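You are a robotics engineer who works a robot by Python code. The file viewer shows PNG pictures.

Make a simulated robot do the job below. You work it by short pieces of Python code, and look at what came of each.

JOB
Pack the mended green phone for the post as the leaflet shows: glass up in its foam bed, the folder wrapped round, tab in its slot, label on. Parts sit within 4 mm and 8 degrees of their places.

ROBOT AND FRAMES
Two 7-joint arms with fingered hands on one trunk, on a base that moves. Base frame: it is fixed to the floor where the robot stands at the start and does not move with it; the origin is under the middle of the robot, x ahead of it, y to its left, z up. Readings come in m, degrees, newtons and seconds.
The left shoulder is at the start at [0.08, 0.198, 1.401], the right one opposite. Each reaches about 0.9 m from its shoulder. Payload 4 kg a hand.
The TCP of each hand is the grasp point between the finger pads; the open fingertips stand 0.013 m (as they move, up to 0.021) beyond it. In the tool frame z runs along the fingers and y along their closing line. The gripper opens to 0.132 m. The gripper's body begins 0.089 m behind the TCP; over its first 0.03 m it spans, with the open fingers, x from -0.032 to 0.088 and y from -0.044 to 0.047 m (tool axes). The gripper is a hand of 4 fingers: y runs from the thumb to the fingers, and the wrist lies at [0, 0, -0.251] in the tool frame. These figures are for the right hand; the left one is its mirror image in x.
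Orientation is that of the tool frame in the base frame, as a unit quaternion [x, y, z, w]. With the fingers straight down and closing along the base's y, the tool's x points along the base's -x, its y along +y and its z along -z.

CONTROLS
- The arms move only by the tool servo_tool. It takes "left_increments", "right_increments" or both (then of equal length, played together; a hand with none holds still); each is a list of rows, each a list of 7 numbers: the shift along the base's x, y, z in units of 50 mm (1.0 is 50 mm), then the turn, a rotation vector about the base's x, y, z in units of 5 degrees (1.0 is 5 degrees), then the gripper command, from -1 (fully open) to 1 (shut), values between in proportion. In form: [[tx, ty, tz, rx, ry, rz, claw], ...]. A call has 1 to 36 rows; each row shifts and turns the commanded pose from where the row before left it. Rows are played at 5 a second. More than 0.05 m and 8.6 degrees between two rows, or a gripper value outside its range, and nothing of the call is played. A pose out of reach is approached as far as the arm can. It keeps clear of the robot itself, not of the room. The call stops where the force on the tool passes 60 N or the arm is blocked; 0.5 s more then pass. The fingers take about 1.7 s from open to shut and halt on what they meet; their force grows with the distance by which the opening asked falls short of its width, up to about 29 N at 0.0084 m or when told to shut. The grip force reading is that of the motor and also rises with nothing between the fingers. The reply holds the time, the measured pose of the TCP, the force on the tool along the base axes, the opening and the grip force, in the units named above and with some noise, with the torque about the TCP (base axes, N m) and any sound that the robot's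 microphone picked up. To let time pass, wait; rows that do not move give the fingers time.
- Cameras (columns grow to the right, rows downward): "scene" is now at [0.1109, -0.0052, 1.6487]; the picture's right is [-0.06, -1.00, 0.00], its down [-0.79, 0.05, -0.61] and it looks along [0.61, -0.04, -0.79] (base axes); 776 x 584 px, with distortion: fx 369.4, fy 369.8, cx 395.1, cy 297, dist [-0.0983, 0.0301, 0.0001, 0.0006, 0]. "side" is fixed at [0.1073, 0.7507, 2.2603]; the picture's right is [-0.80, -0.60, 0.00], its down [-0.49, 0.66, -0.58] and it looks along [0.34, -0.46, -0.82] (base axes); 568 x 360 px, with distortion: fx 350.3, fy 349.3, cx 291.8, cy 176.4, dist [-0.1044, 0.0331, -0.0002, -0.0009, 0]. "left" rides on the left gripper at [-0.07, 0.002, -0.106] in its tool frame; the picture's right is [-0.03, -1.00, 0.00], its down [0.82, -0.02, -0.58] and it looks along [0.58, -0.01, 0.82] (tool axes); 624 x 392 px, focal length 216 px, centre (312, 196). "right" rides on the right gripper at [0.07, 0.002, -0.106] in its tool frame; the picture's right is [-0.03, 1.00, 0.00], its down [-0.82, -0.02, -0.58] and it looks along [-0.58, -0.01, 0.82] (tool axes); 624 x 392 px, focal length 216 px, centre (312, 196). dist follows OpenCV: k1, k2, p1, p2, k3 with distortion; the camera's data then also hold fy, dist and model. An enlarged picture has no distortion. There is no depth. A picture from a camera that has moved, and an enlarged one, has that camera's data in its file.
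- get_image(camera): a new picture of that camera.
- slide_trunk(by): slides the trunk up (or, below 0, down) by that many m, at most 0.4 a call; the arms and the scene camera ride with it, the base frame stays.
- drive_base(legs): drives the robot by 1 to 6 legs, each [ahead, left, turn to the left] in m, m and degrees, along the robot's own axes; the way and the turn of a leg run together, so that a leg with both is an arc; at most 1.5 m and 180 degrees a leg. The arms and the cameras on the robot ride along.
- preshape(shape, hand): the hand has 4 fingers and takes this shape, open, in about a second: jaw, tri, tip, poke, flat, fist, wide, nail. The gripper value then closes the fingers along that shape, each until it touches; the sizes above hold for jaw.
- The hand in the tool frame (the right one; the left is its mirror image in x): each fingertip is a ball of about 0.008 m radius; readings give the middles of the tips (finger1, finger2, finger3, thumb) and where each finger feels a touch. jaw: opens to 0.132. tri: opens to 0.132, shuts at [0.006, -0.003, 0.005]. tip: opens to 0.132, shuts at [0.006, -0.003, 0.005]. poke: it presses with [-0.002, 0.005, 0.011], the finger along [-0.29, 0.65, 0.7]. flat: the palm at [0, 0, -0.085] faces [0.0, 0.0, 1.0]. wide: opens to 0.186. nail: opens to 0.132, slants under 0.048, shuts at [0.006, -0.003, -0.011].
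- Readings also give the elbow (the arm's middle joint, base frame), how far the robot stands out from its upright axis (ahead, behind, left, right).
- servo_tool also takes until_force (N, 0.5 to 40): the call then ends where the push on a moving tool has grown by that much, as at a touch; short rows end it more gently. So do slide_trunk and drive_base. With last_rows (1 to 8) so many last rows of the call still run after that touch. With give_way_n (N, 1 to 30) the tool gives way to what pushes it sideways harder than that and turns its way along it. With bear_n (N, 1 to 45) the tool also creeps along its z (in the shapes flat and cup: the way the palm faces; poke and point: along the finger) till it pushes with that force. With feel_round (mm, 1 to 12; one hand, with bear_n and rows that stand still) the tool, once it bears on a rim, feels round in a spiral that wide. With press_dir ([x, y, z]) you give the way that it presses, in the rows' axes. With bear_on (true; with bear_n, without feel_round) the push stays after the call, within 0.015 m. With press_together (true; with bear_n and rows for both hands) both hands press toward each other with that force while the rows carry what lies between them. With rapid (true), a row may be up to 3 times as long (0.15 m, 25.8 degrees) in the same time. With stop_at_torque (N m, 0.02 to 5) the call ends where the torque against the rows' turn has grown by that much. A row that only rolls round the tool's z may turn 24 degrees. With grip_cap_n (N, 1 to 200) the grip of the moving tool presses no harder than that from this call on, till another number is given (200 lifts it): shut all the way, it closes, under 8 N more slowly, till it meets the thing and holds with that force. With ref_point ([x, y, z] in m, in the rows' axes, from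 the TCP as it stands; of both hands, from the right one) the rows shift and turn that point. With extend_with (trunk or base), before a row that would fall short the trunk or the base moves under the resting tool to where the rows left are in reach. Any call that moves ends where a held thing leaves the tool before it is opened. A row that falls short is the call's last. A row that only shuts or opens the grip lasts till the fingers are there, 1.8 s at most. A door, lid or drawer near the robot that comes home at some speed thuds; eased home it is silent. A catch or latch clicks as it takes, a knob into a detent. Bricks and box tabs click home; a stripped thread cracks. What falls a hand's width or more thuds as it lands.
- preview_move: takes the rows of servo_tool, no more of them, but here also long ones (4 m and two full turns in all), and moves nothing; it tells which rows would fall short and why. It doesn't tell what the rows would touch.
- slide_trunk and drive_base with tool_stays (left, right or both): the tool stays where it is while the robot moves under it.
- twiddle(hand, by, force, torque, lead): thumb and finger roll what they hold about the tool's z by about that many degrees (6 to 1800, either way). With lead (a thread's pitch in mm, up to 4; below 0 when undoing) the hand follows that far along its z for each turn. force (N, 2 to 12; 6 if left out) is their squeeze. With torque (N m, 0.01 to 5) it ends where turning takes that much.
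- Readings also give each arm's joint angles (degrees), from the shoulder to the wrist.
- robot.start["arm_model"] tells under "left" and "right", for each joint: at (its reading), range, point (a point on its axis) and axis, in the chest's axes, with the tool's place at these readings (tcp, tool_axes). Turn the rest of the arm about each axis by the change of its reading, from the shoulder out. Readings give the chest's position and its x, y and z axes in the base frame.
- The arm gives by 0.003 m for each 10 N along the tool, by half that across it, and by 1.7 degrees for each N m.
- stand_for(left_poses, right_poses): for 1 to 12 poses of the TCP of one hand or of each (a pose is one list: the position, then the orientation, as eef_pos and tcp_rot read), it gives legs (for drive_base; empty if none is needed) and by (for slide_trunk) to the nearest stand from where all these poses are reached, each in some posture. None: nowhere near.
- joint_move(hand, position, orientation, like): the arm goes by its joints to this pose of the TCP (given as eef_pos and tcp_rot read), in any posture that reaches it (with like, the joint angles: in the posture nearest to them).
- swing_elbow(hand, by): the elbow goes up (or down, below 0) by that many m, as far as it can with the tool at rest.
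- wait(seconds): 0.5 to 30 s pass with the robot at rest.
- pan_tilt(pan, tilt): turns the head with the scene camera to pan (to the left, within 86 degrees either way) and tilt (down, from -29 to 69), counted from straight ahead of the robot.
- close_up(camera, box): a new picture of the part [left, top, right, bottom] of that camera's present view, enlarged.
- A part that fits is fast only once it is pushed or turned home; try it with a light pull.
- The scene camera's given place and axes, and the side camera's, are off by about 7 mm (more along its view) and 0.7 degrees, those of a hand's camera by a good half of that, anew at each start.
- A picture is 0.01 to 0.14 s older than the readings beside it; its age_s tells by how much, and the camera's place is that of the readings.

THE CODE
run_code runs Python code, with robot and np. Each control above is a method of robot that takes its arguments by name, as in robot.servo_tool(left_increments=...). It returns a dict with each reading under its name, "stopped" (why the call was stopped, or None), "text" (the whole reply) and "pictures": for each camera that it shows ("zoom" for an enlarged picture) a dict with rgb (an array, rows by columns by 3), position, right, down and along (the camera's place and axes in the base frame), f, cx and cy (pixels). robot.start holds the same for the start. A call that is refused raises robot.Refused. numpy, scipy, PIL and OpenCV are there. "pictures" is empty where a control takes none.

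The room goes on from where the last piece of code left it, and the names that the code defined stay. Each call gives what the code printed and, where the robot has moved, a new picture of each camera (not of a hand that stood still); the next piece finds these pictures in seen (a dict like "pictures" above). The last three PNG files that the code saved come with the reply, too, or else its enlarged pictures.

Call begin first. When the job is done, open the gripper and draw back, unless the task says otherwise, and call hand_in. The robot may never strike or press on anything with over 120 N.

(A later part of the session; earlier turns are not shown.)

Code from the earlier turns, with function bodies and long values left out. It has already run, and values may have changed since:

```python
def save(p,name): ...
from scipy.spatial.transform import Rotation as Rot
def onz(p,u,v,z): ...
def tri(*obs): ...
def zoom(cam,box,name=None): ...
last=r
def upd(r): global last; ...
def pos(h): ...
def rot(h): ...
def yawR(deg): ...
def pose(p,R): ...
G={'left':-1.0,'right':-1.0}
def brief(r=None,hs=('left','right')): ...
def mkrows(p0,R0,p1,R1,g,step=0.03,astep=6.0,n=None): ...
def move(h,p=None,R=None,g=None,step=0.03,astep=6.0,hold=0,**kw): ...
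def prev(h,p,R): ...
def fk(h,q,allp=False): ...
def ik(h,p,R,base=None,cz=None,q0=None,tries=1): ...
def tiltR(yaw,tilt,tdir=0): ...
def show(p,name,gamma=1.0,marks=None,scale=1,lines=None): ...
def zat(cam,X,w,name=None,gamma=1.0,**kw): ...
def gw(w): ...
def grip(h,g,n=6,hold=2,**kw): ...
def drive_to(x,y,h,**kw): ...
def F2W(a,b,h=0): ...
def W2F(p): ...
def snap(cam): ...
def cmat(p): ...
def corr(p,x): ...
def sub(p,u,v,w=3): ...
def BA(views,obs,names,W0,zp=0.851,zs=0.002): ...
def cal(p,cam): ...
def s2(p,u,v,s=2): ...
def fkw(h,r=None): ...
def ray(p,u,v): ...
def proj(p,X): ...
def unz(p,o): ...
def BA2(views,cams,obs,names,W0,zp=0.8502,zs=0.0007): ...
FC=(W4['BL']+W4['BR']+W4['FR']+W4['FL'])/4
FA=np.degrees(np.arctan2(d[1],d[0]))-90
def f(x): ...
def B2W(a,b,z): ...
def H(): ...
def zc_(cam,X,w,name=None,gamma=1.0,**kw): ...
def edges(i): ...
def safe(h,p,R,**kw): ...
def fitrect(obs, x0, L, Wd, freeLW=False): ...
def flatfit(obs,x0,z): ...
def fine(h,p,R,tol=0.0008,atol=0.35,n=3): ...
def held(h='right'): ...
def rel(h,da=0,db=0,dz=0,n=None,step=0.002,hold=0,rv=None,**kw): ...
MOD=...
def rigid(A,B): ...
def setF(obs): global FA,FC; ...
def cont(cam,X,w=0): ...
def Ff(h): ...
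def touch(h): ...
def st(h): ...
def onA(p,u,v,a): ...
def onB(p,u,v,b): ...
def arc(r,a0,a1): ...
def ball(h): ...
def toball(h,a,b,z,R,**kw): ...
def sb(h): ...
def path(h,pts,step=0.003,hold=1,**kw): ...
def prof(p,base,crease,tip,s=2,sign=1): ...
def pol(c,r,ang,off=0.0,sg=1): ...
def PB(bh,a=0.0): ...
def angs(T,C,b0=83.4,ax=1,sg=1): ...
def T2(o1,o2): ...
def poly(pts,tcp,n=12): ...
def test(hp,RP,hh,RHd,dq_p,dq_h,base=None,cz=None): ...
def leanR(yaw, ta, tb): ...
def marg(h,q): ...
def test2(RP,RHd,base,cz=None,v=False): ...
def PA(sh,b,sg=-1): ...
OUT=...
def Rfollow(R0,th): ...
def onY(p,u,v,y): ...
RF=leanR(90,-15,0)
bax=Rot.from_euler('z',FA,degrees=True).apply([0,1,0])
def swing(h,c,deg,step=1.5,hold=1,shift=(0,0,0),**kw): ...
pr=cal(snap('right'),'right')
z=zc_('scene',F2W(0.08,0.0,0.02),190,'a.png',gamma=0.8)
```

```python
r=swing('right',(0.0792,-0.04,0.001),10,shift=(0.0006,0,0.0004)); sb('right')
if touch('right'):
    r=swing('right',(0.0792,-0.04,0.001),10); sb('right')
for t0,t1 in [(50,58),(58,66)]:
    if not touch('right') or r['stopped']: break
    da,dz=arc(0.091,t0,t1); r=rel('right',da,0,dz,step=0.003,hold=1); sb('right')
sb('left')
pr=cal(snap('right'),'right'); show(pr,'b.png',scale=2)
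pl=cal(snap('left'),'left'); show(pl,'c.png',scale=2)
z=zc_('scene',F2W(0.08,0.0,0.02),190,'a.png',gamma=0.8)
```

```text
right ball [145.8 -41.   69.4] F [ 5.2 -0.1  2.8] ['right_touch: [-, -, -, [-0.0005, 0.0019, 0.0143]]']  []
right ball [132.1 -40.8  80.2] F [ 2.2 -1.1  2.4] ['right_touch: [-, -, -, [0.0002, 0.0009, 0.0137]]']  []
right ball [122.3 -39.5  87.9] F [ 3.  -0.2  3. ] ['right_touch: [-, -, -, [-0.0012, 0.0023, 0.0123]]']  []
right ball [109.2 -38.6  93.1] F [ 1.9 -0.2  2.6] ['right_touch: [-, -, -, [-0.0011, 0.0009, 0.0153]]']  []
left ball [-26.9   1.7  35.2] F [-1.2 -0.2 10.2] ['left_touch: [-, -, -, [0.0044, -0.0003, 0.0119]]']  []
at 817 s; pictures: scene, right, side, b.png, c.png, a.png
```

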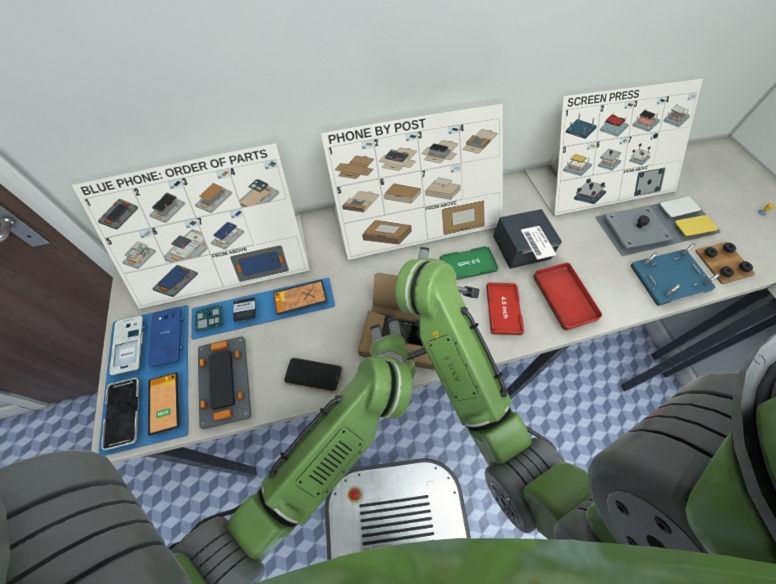

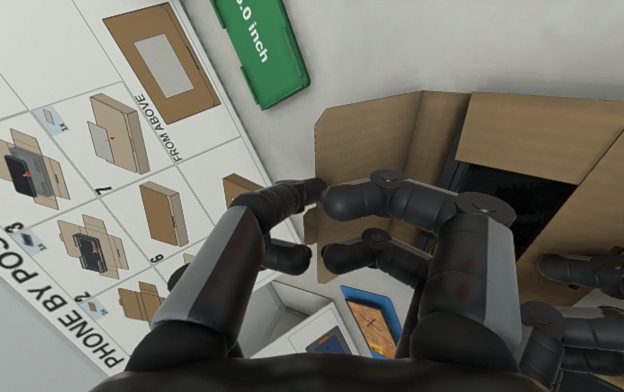

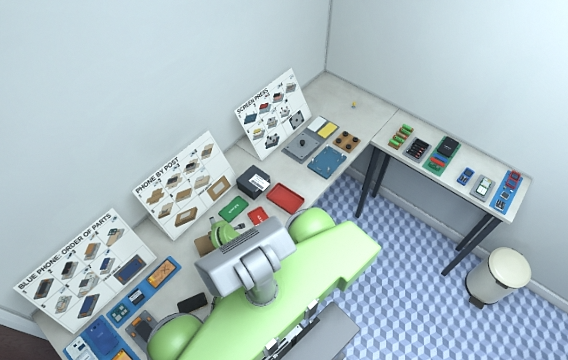

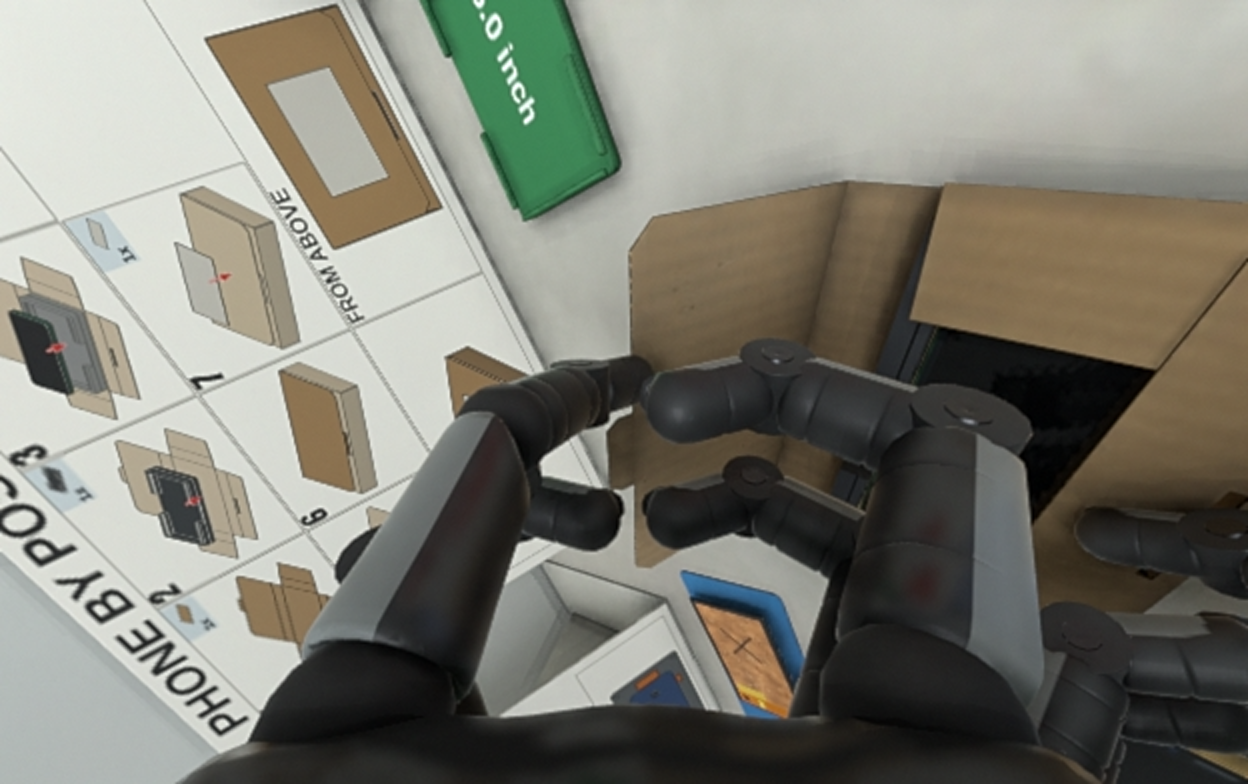

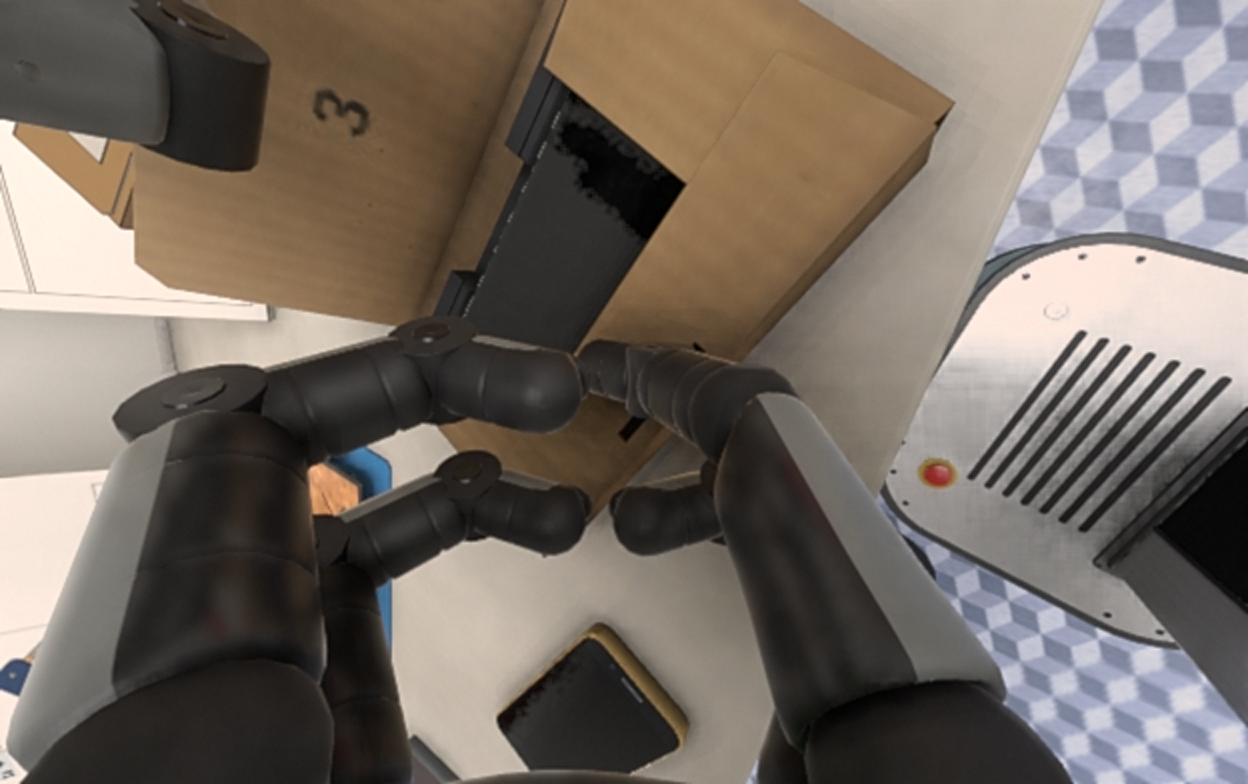

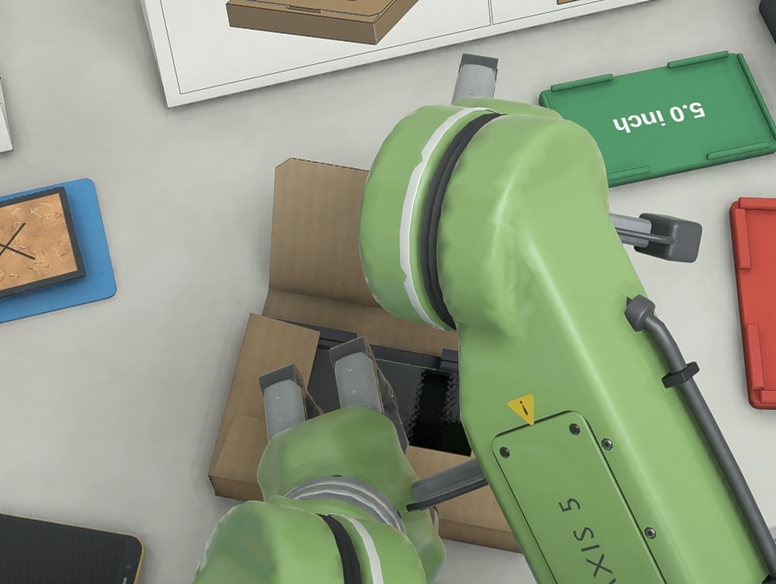

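```python
for t0,t1 in [(66,58),(58,50)]:
    da,dz=arc(0.091,t0,t1); r=rel('right',da,0,dz,step=0.004,hold=0)
sb('right')
r=swing('right',(0.0792,-0.04,0.001),-12,shift=(0.003,0,0.003)); sb('right')
r=rel('right',0.012,-0.005,0.012,step=0.003,hold=1); sb('right')
r=path('left',[(-0.028,0.0,0.044),(-0.05,0.0,0.058),(-0.085,0.01,0.07)],step=0.004); sb('left')
toball('left',-0.14,0.08,0.12,leanR(-40,25,0))
toball('left',-0.10,0.17,0.15,leanR(30,5,-5))
r=upd(robot.preshape(shape='jaw',hand='left')); G['left']=gw(0.05)
safe('left',F2W(0.02,0.20,0.16),leanR(90,0,-15),hold=2); st('left')
pr=cal(snap('right'),'right'); show(pr,'b.png',scale=2)
pl=cal(snap('left'),'left'); show(pl,'c.png',scale=2)
z=zc_('scene',F2W(0.06,0.0,0.02),190,'a.png',gamma=0.8)
```

```text
right ball [131.  -39.8  79.3] F [ 2.7 -0.4  2.7] ['right_touch: [-, -, -, [0.0005, -0.0002, 0.0141]]']  []
right ball [150.  -38.8  68.6] F [-0.2 -0.5 -0.1] []  []
right ball [162.8 -43.2  79.7] F [-0.4  0.1  0.1] []  []
left ball [-85.4   9.6  66.2] F [-0.4  0.3 -0.4] []  []
left [ 20.8 197.1 158.7] F [0.8 0.2 1.1] w 0.0499 []  []
at 836 s; pictures: scene, right, left, side, b.png, c.png, a.png
```

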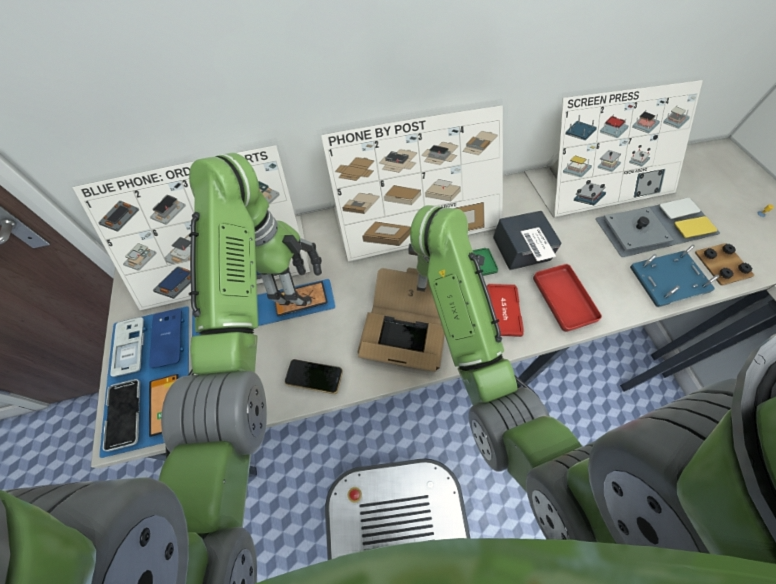

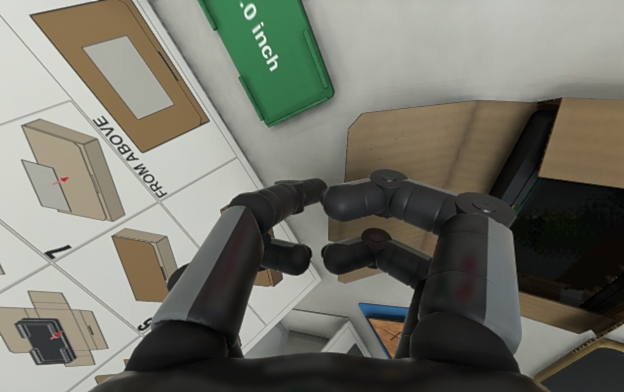

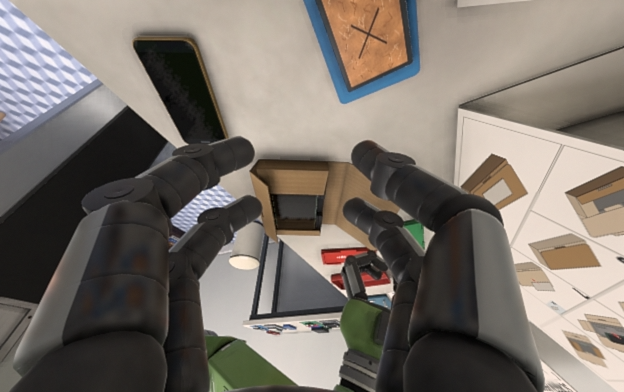

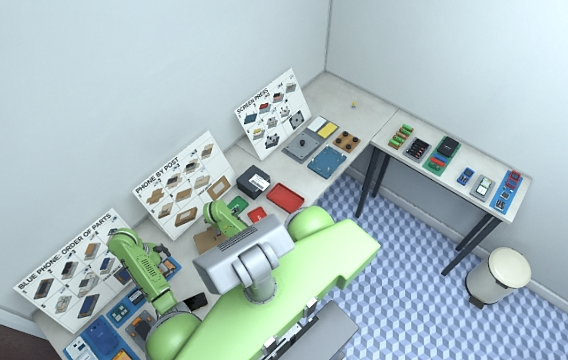

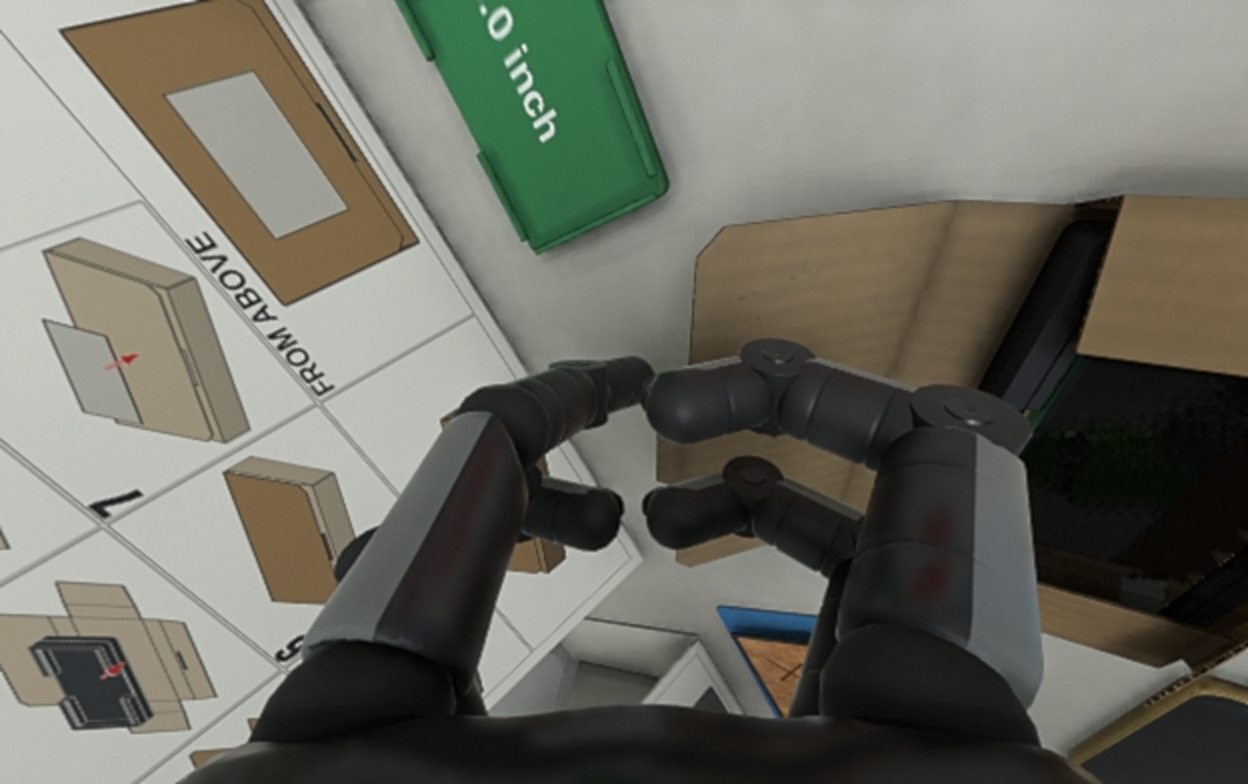

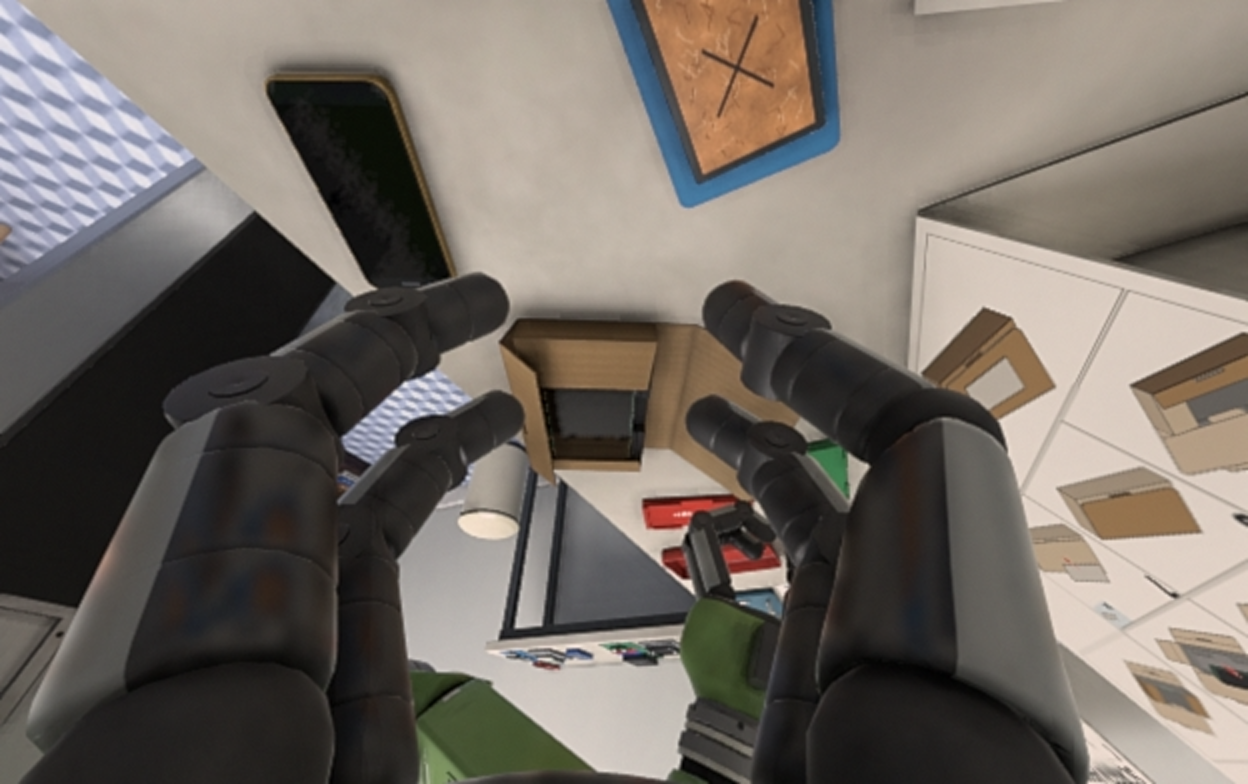

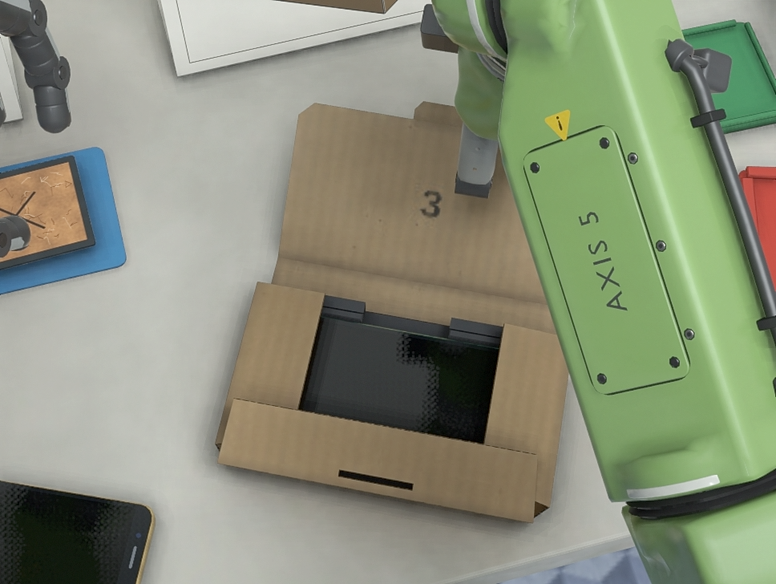

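```python
E=onB(pr,697/2,258/2,-0.0753)*1000; print(E, np.degrees(np.arctan2(E[2]-1,E[0]-79.2)), np.hypot(E[2]-1,E[0]-79.2))
print(onB(z,315,103,0.0753)*1000)
RB=leanR(90,-10,0)
toball('right',0.180,-0.045,0.065,RB); sb('right')
toball('right',0.176,-0.045,0.036,RB,step=0.008,hold=1); sb('right')
r=path('right',[(0.152,-0.047,0.036)],step=0.004,until_force=3); sb('right')
pts=[PA(pol((49.4,1),r_,t,9.0),-0.049,1) for r_,t in ((104,28),(101,36),(98,45),(96,55),(95,65),(95,75))]
r=path('right',pts,step=0.005,until_force=3); sb('right')
pr=cal(snap('right'),'right'); show(pr,'b.png',scale=2)
pl=cal(snap('left'),'left'); show(pl,'c.png',scale=2)
z=zc_('scene',F2W(0.06,0.0,0.02),190,'a.png',gamma=0.8)
```

```text
[147.8274 -75.3     60.132 ] 40.74948482443541 90.5887132287113
[161.9326  75.3     39.3071]
right ball [180.3 -43.9  65.3] F [-0.4 -0.1  0.4] []  []
right ball [174.4 -45.3  35.3] F [-0.1 -0.   0.5] []  []
right ball [153.9 -46.9  37.7] F [0.4 0.3 0.2] []  []
right ball [ 81.9 -49.8  89.6] F [ 0.6 -0.5  0. ] ['right_touch: [-, -, -, [-0.0016, 0.0071, 0.0055]]']  []
at 846 s; pictures: scene, right, side, b.png, c.png, a.png
```

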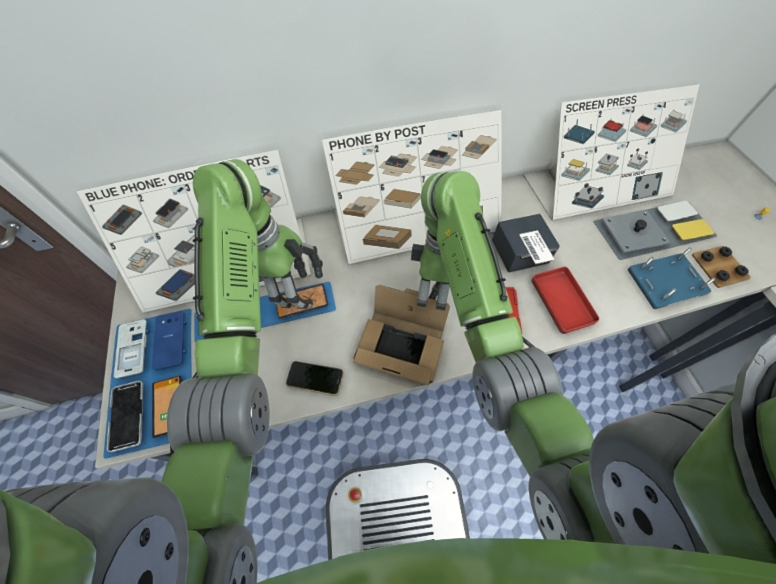

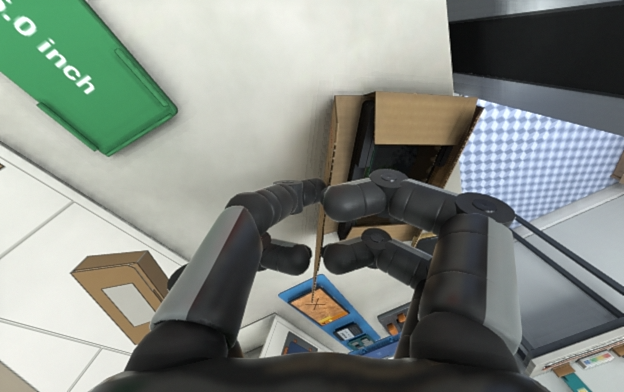

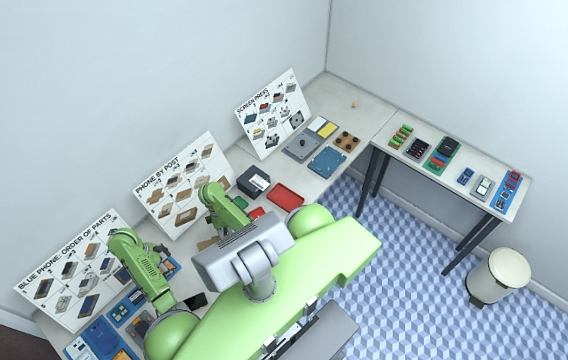

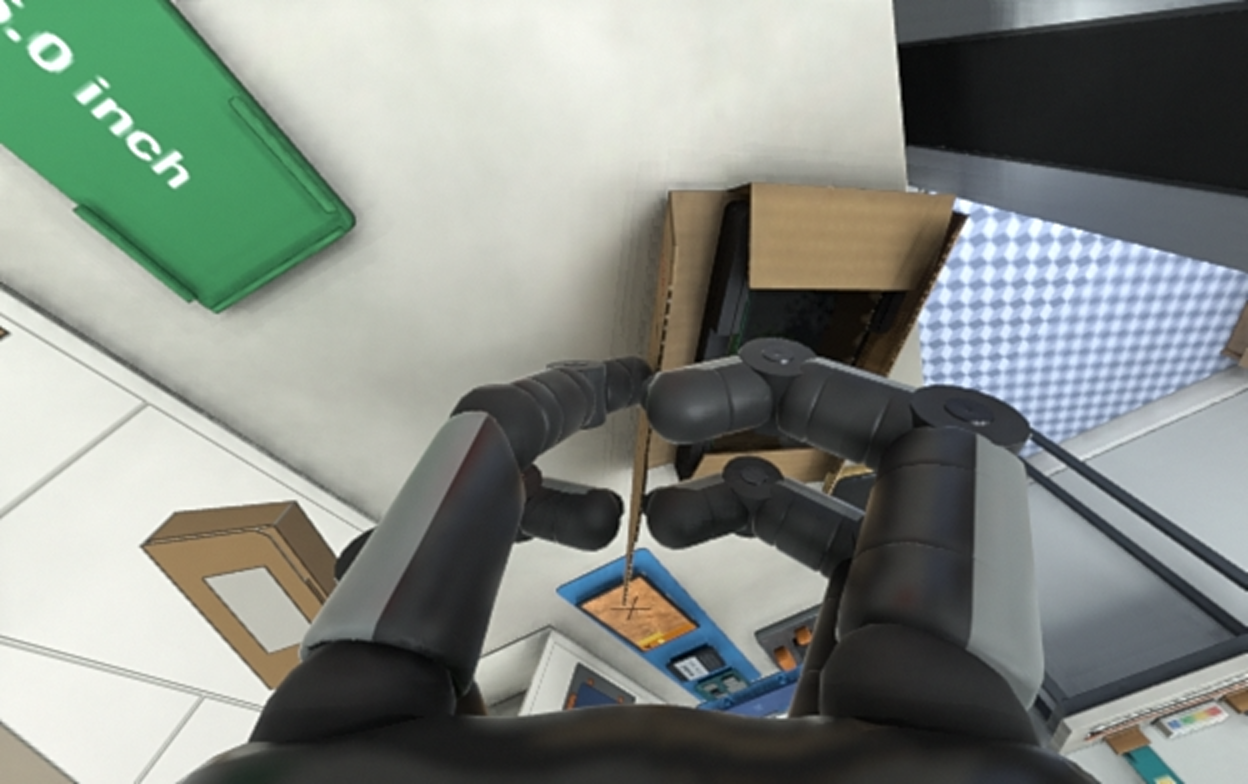

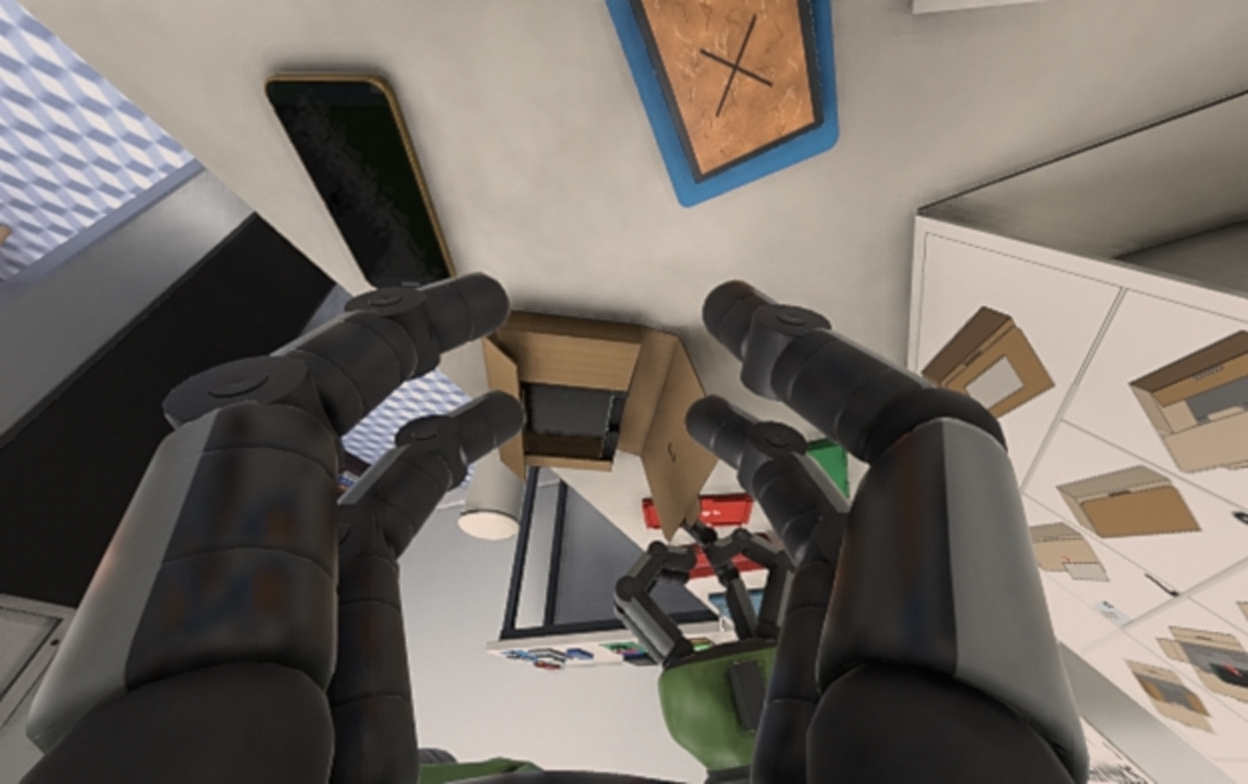

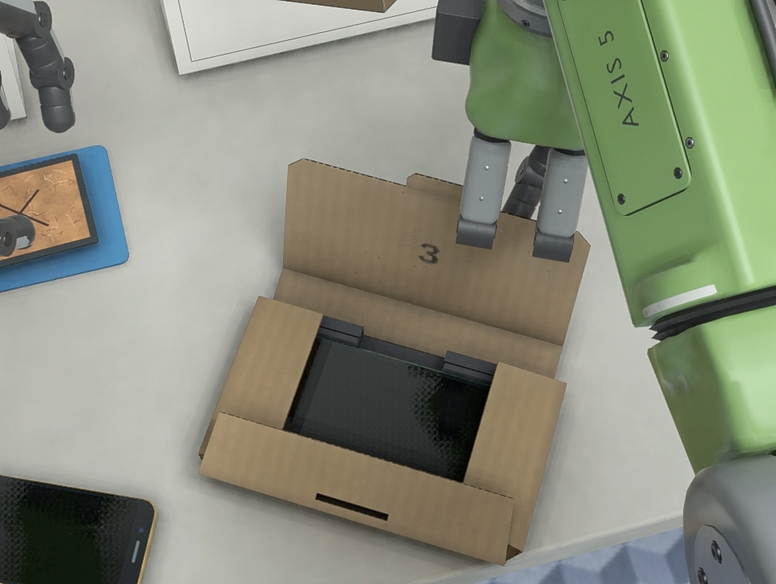

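```python
FC0,FA0=FC.copy(),FA
zr=zc_('right',F2W(0.045,-0.083,0.01),150,'b.png',gamma=0.7,scale=2)
zl=zc_('left',F2W(0.02,0.083,0.03),150,'c.png',gamma=0.7,scale=2)
z=zc_('scene',F2W(0.03,0.0,0.04),150,'a.png',gamma=0.8,scale=2)
```

```text
at 846 s; pictures: b.png, c.png, a.png
```

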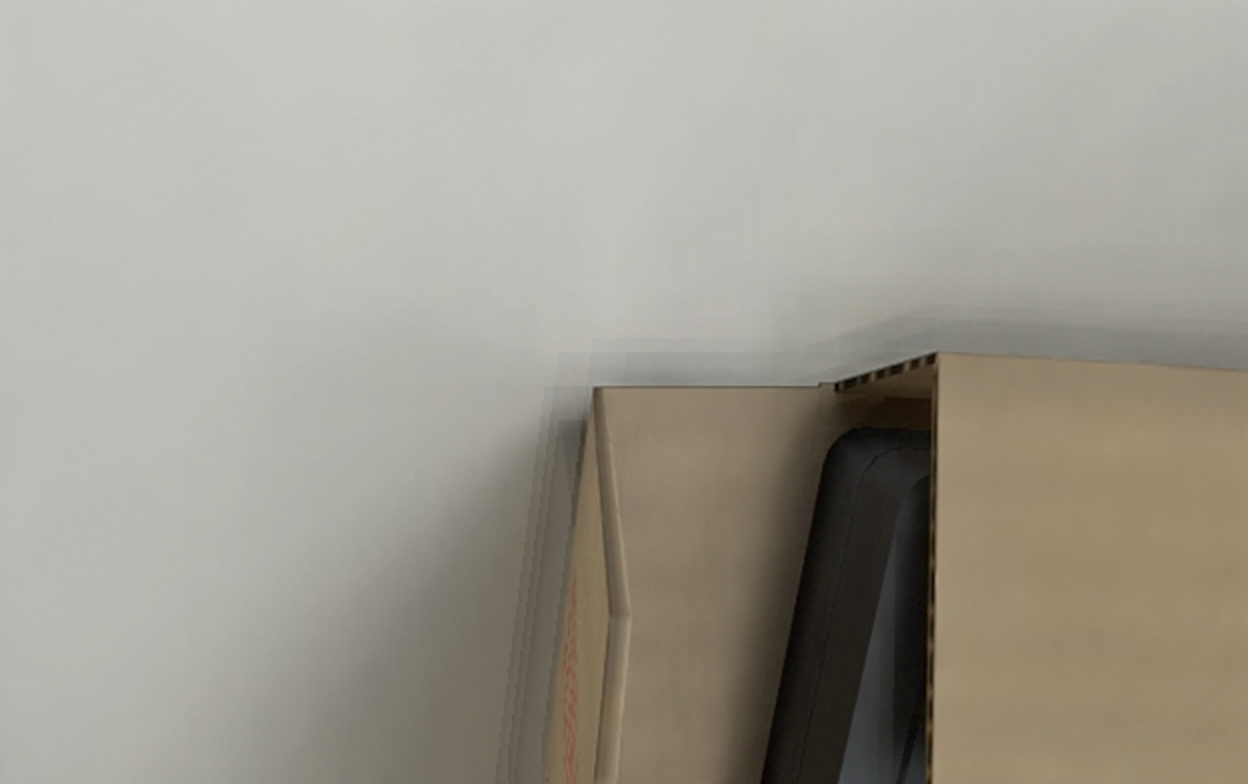

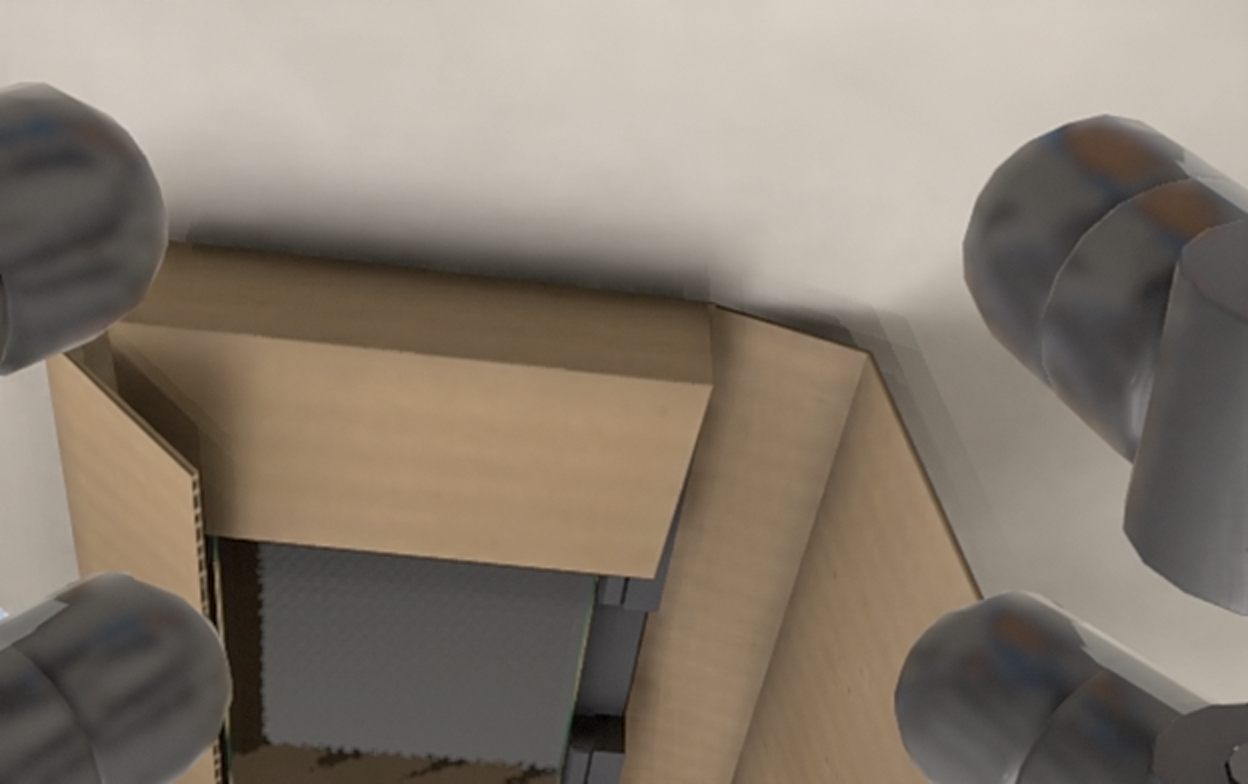

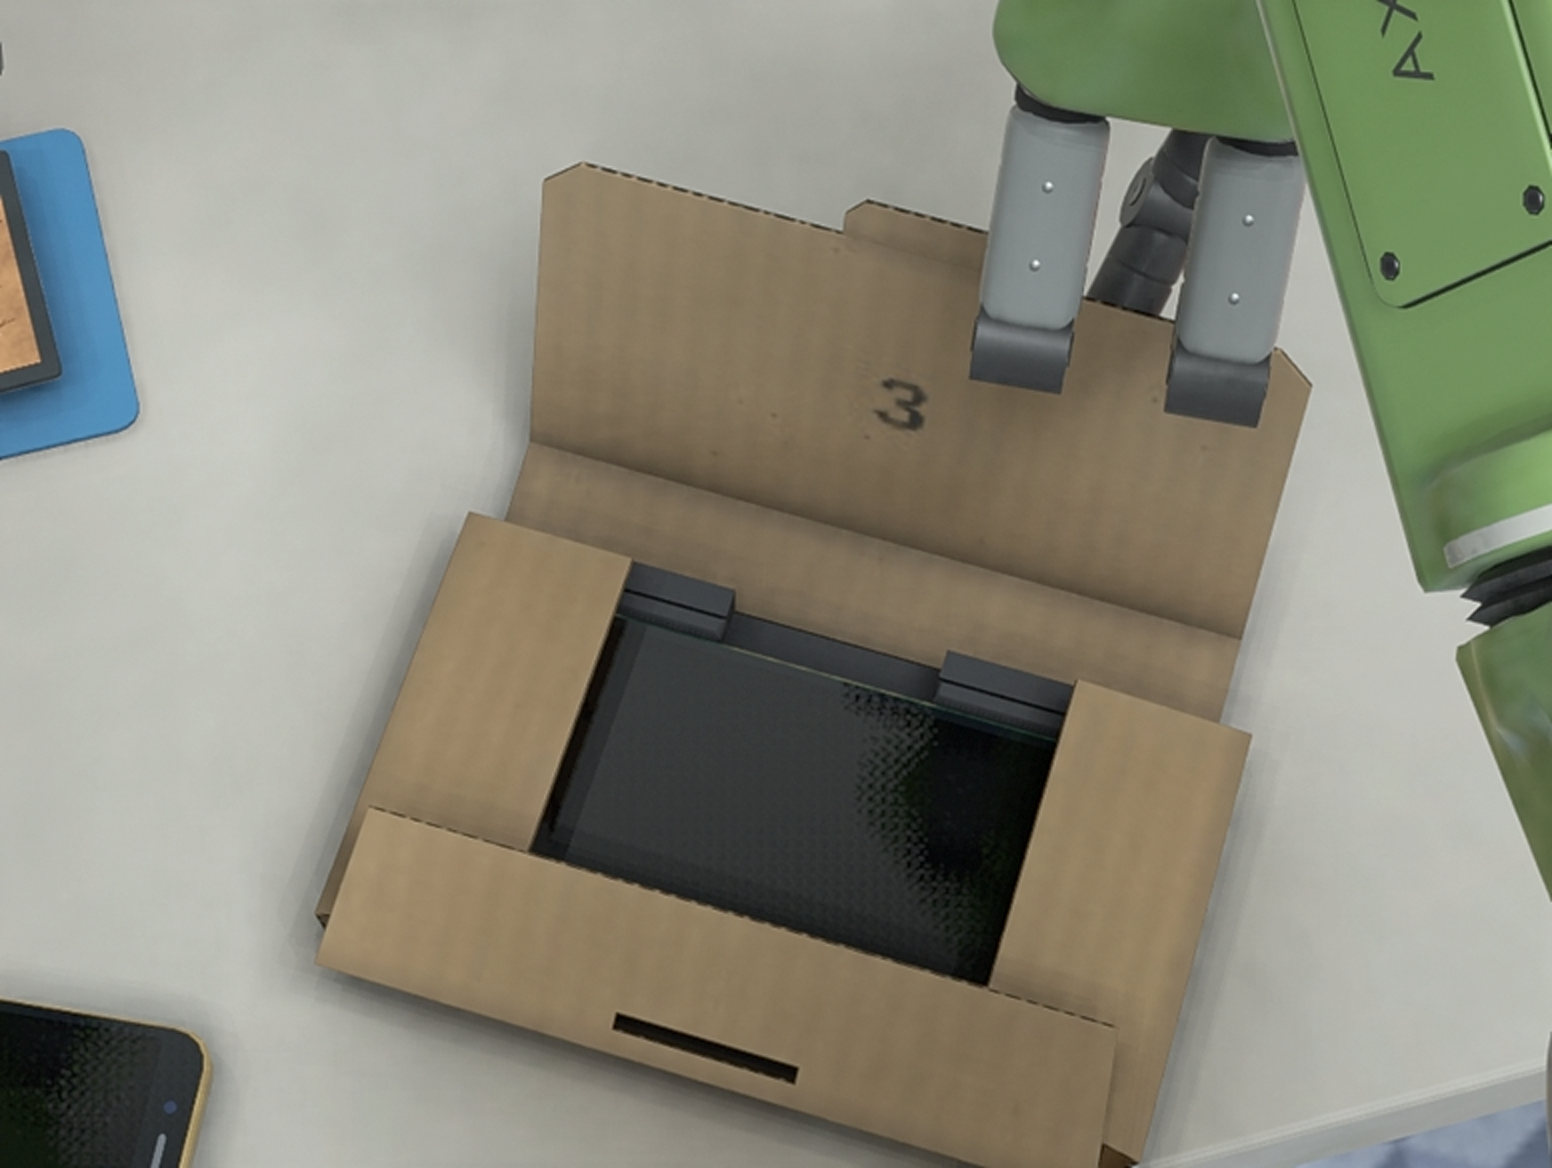

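```python
setF([('BR',(zr,820/2,384/2)),('BL',(zl,714/2,303/2))])
print('old frame offset',Rot.from_euler('z',-FA0,degrees=True).apply(FC-FC0)*1000)
print('crease R',T2((zr,597/2,388/2),(z,1241/2,637/2)))
print('crease L',T2((zl,868/2,352/2),(z,531/2,441/2)))
print('lidR2',T2((zr,620/2,618/2),(z,1311/2,384/2)))
print('lidL',onB(z,583/2,162/2,0.0753)*1000,'lidR',onB(z,1278/2,347/2,-0.0753)*1000)
print('FR corner world',F2W(-0.0494,-0.0834,0))
```

```text
folder [0.6464 0.4985 0.851 ] -34.68 res 0.6
old frame offset [-17.0189   1.7751   0.    ]
crease R (array([ 75.8, -82.5,   6.9]), [0.0005, 0.0005])
crease L (array([75.7, 82.2,  8.4]), [0.0007, 0.0007])
lidR2 (array([ 96.2, -82.5,  89.1]), [0.0008, 0.0008])
lidL [101.1656  75.3     91.8027] lidR [ 64.5189 -75.3    155.2941]
FR corner world [0.5584 0.458  0.85  ]
at 846 s; pictures: none, as the robot has not moved
```

```python
bax=Rot.from_euler('z',FA,degrees=True).apply([0,1,0])
sb('right')
RPN=leanR(90,-14,-15)
PN=np.array([0.095,0.052,0.084])
dz=Rot.from_euler('z',-FA,degrees=True).apply(RPN.apply([0,0,1]))
safe('left',F2W(0.09,0.12,0.17),RPN)
safe('left',F2W(*(PN-0.045*dz)),RPN,hold=1); st('left')
pl=cal(snap('left'),'left'); show(pl,'c.png',scale=2,lines=[[F2W(0.0757,0.0832,0.0076),F2W(0.096,0.0832,0.088),F2W(0.098,0.0753,0.096),F2W(0.098,-0.0753,0.096)]])
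z=zc_('scene',F2W(0.08,0.0,0.07),170,'a.png',gamma=0.8)
print(last['left_joint angles'])
```

```text
right ball [104.  -40.4  89.6] F [ 0.6 -0.4  0. ] ['right_touch: [-, -, -, [-0.0016, 0.0071, 0.0055]]']  []
left [105.1  64.1 126.5] F [-0.4 -0.4  1.1] w 0.0499 []  []
[-20.9, 29.4, 37.2, 31.7, 134.8, 147.4, -59.4]
at 849 s; pictures: scene, left, side, c.png, a.png
```

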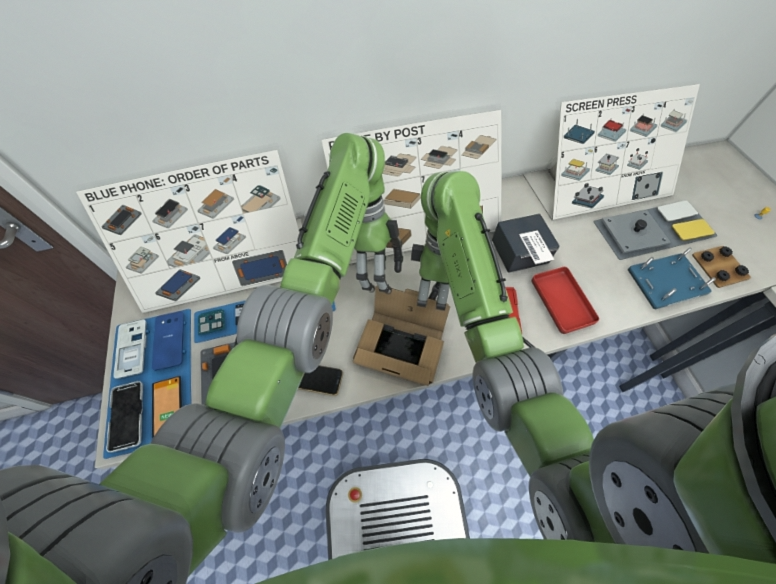

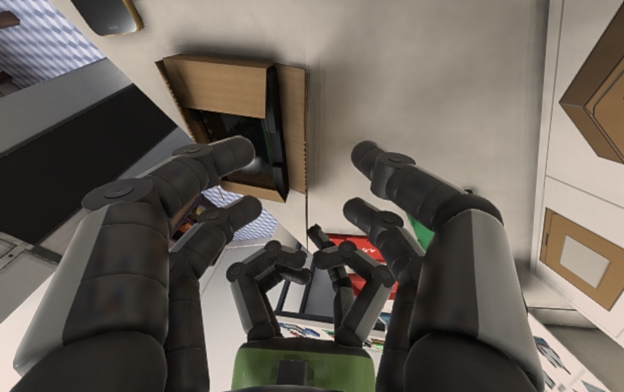

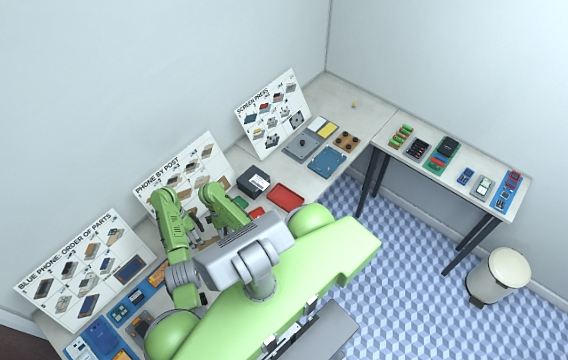

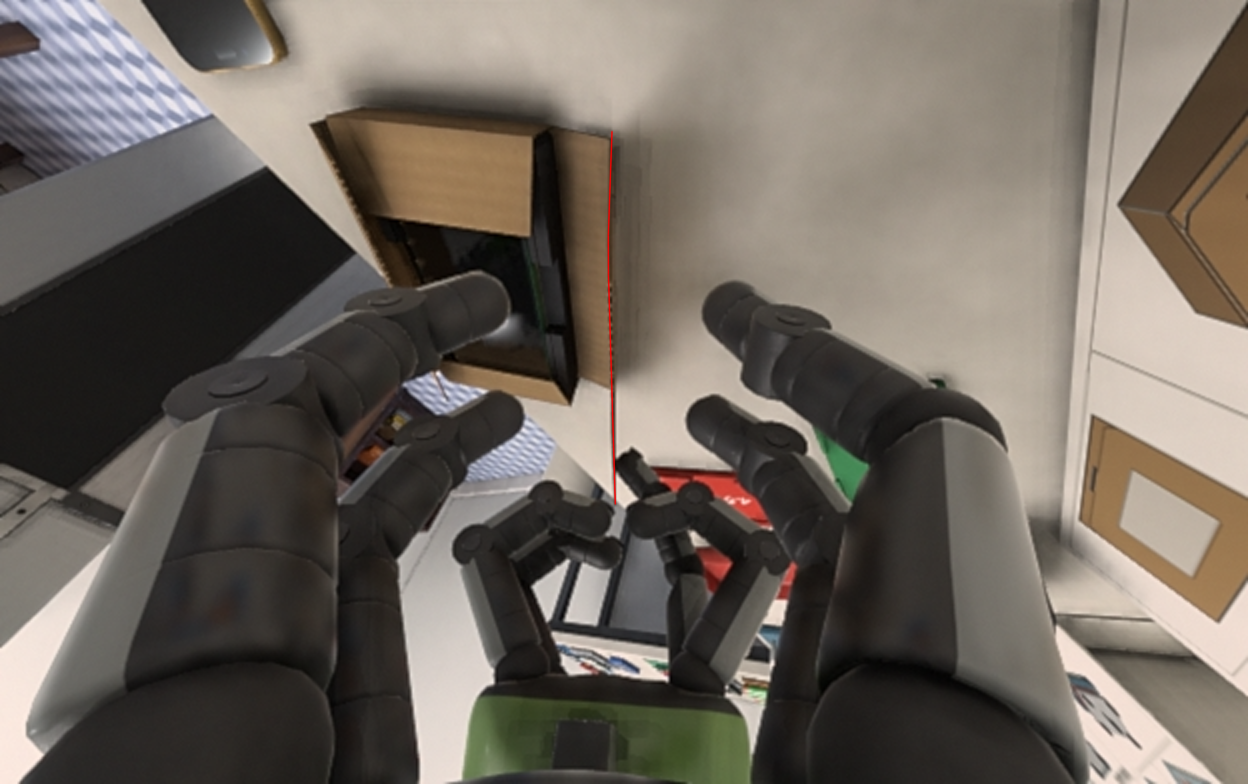

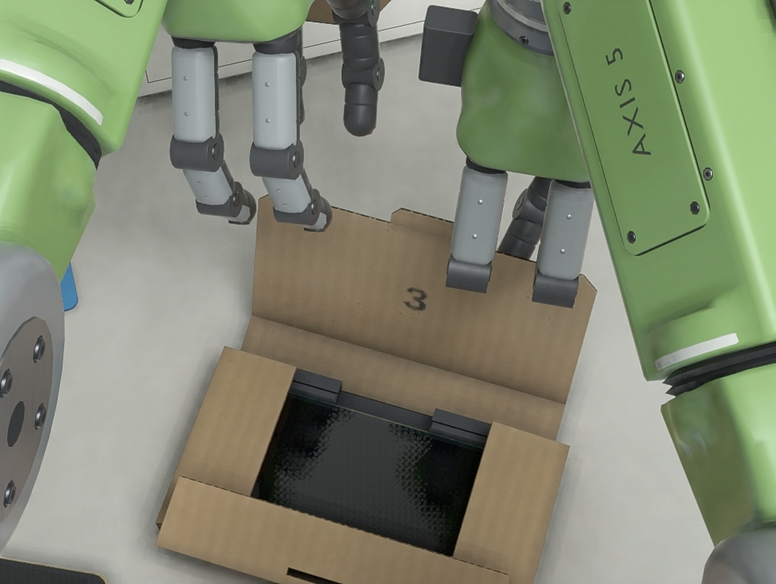

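```python
safe('left',F2W(*(PN+[0.0005,0.002,0])),RPN,step=0.008,hold=1,until_force=4); st('left')
r=grip('left',gw(0.012),n=4,hold=0)
r=grip('left',1.0,n=6,hold=4,grip_cap_n=14); st('left'); sb('right')
r=path('right',[(0.120,-0.042,0.092)],step=0.004,hold=1); sb('right'); st('left')
pl=cal(snap('left'),'left'); show(pl,'c.png',scale=2)
z=zc_('scene',F2W(0.08,0.0,0.07),170,'a.png',gamma=0.8)
```

```text
left [94.2 53.2 83.5] F [-0.8 -0.3  0.1] w 0.0499 []  []
left [93.8 52.9 83.4] F [ 0.1  0.4 -0.4] w 0.0031 ['left_touch: [[-0.0196, 0.0016, 0.0044], [0.0175, -0.0005, 0.0021], [0.0189, -0.0006, 0.0026], [-0.0178, -0.0002, 0.0042]]']  []
right ball [104.6 -41.8  89.6] F [-0.7  0.5 -0.3] []  []
right ball [119.1 -40.9  92.6] F [-0.3 -0.7 -0.5] []  []
left [93.9 53.  83.4] F [ 0.4 -0.1 -0.2] w 0.003 ['left_touch: [[-0.0197, 0.0012, 0.0038], [0.0174, 0.0007, 0.0036], [0.019, -0.001, 0.0028], [-0.0171, -0.0003, 0.0041]]']  []
at 858 s; pictures: scene, right, left, side, c.png, a.png
```

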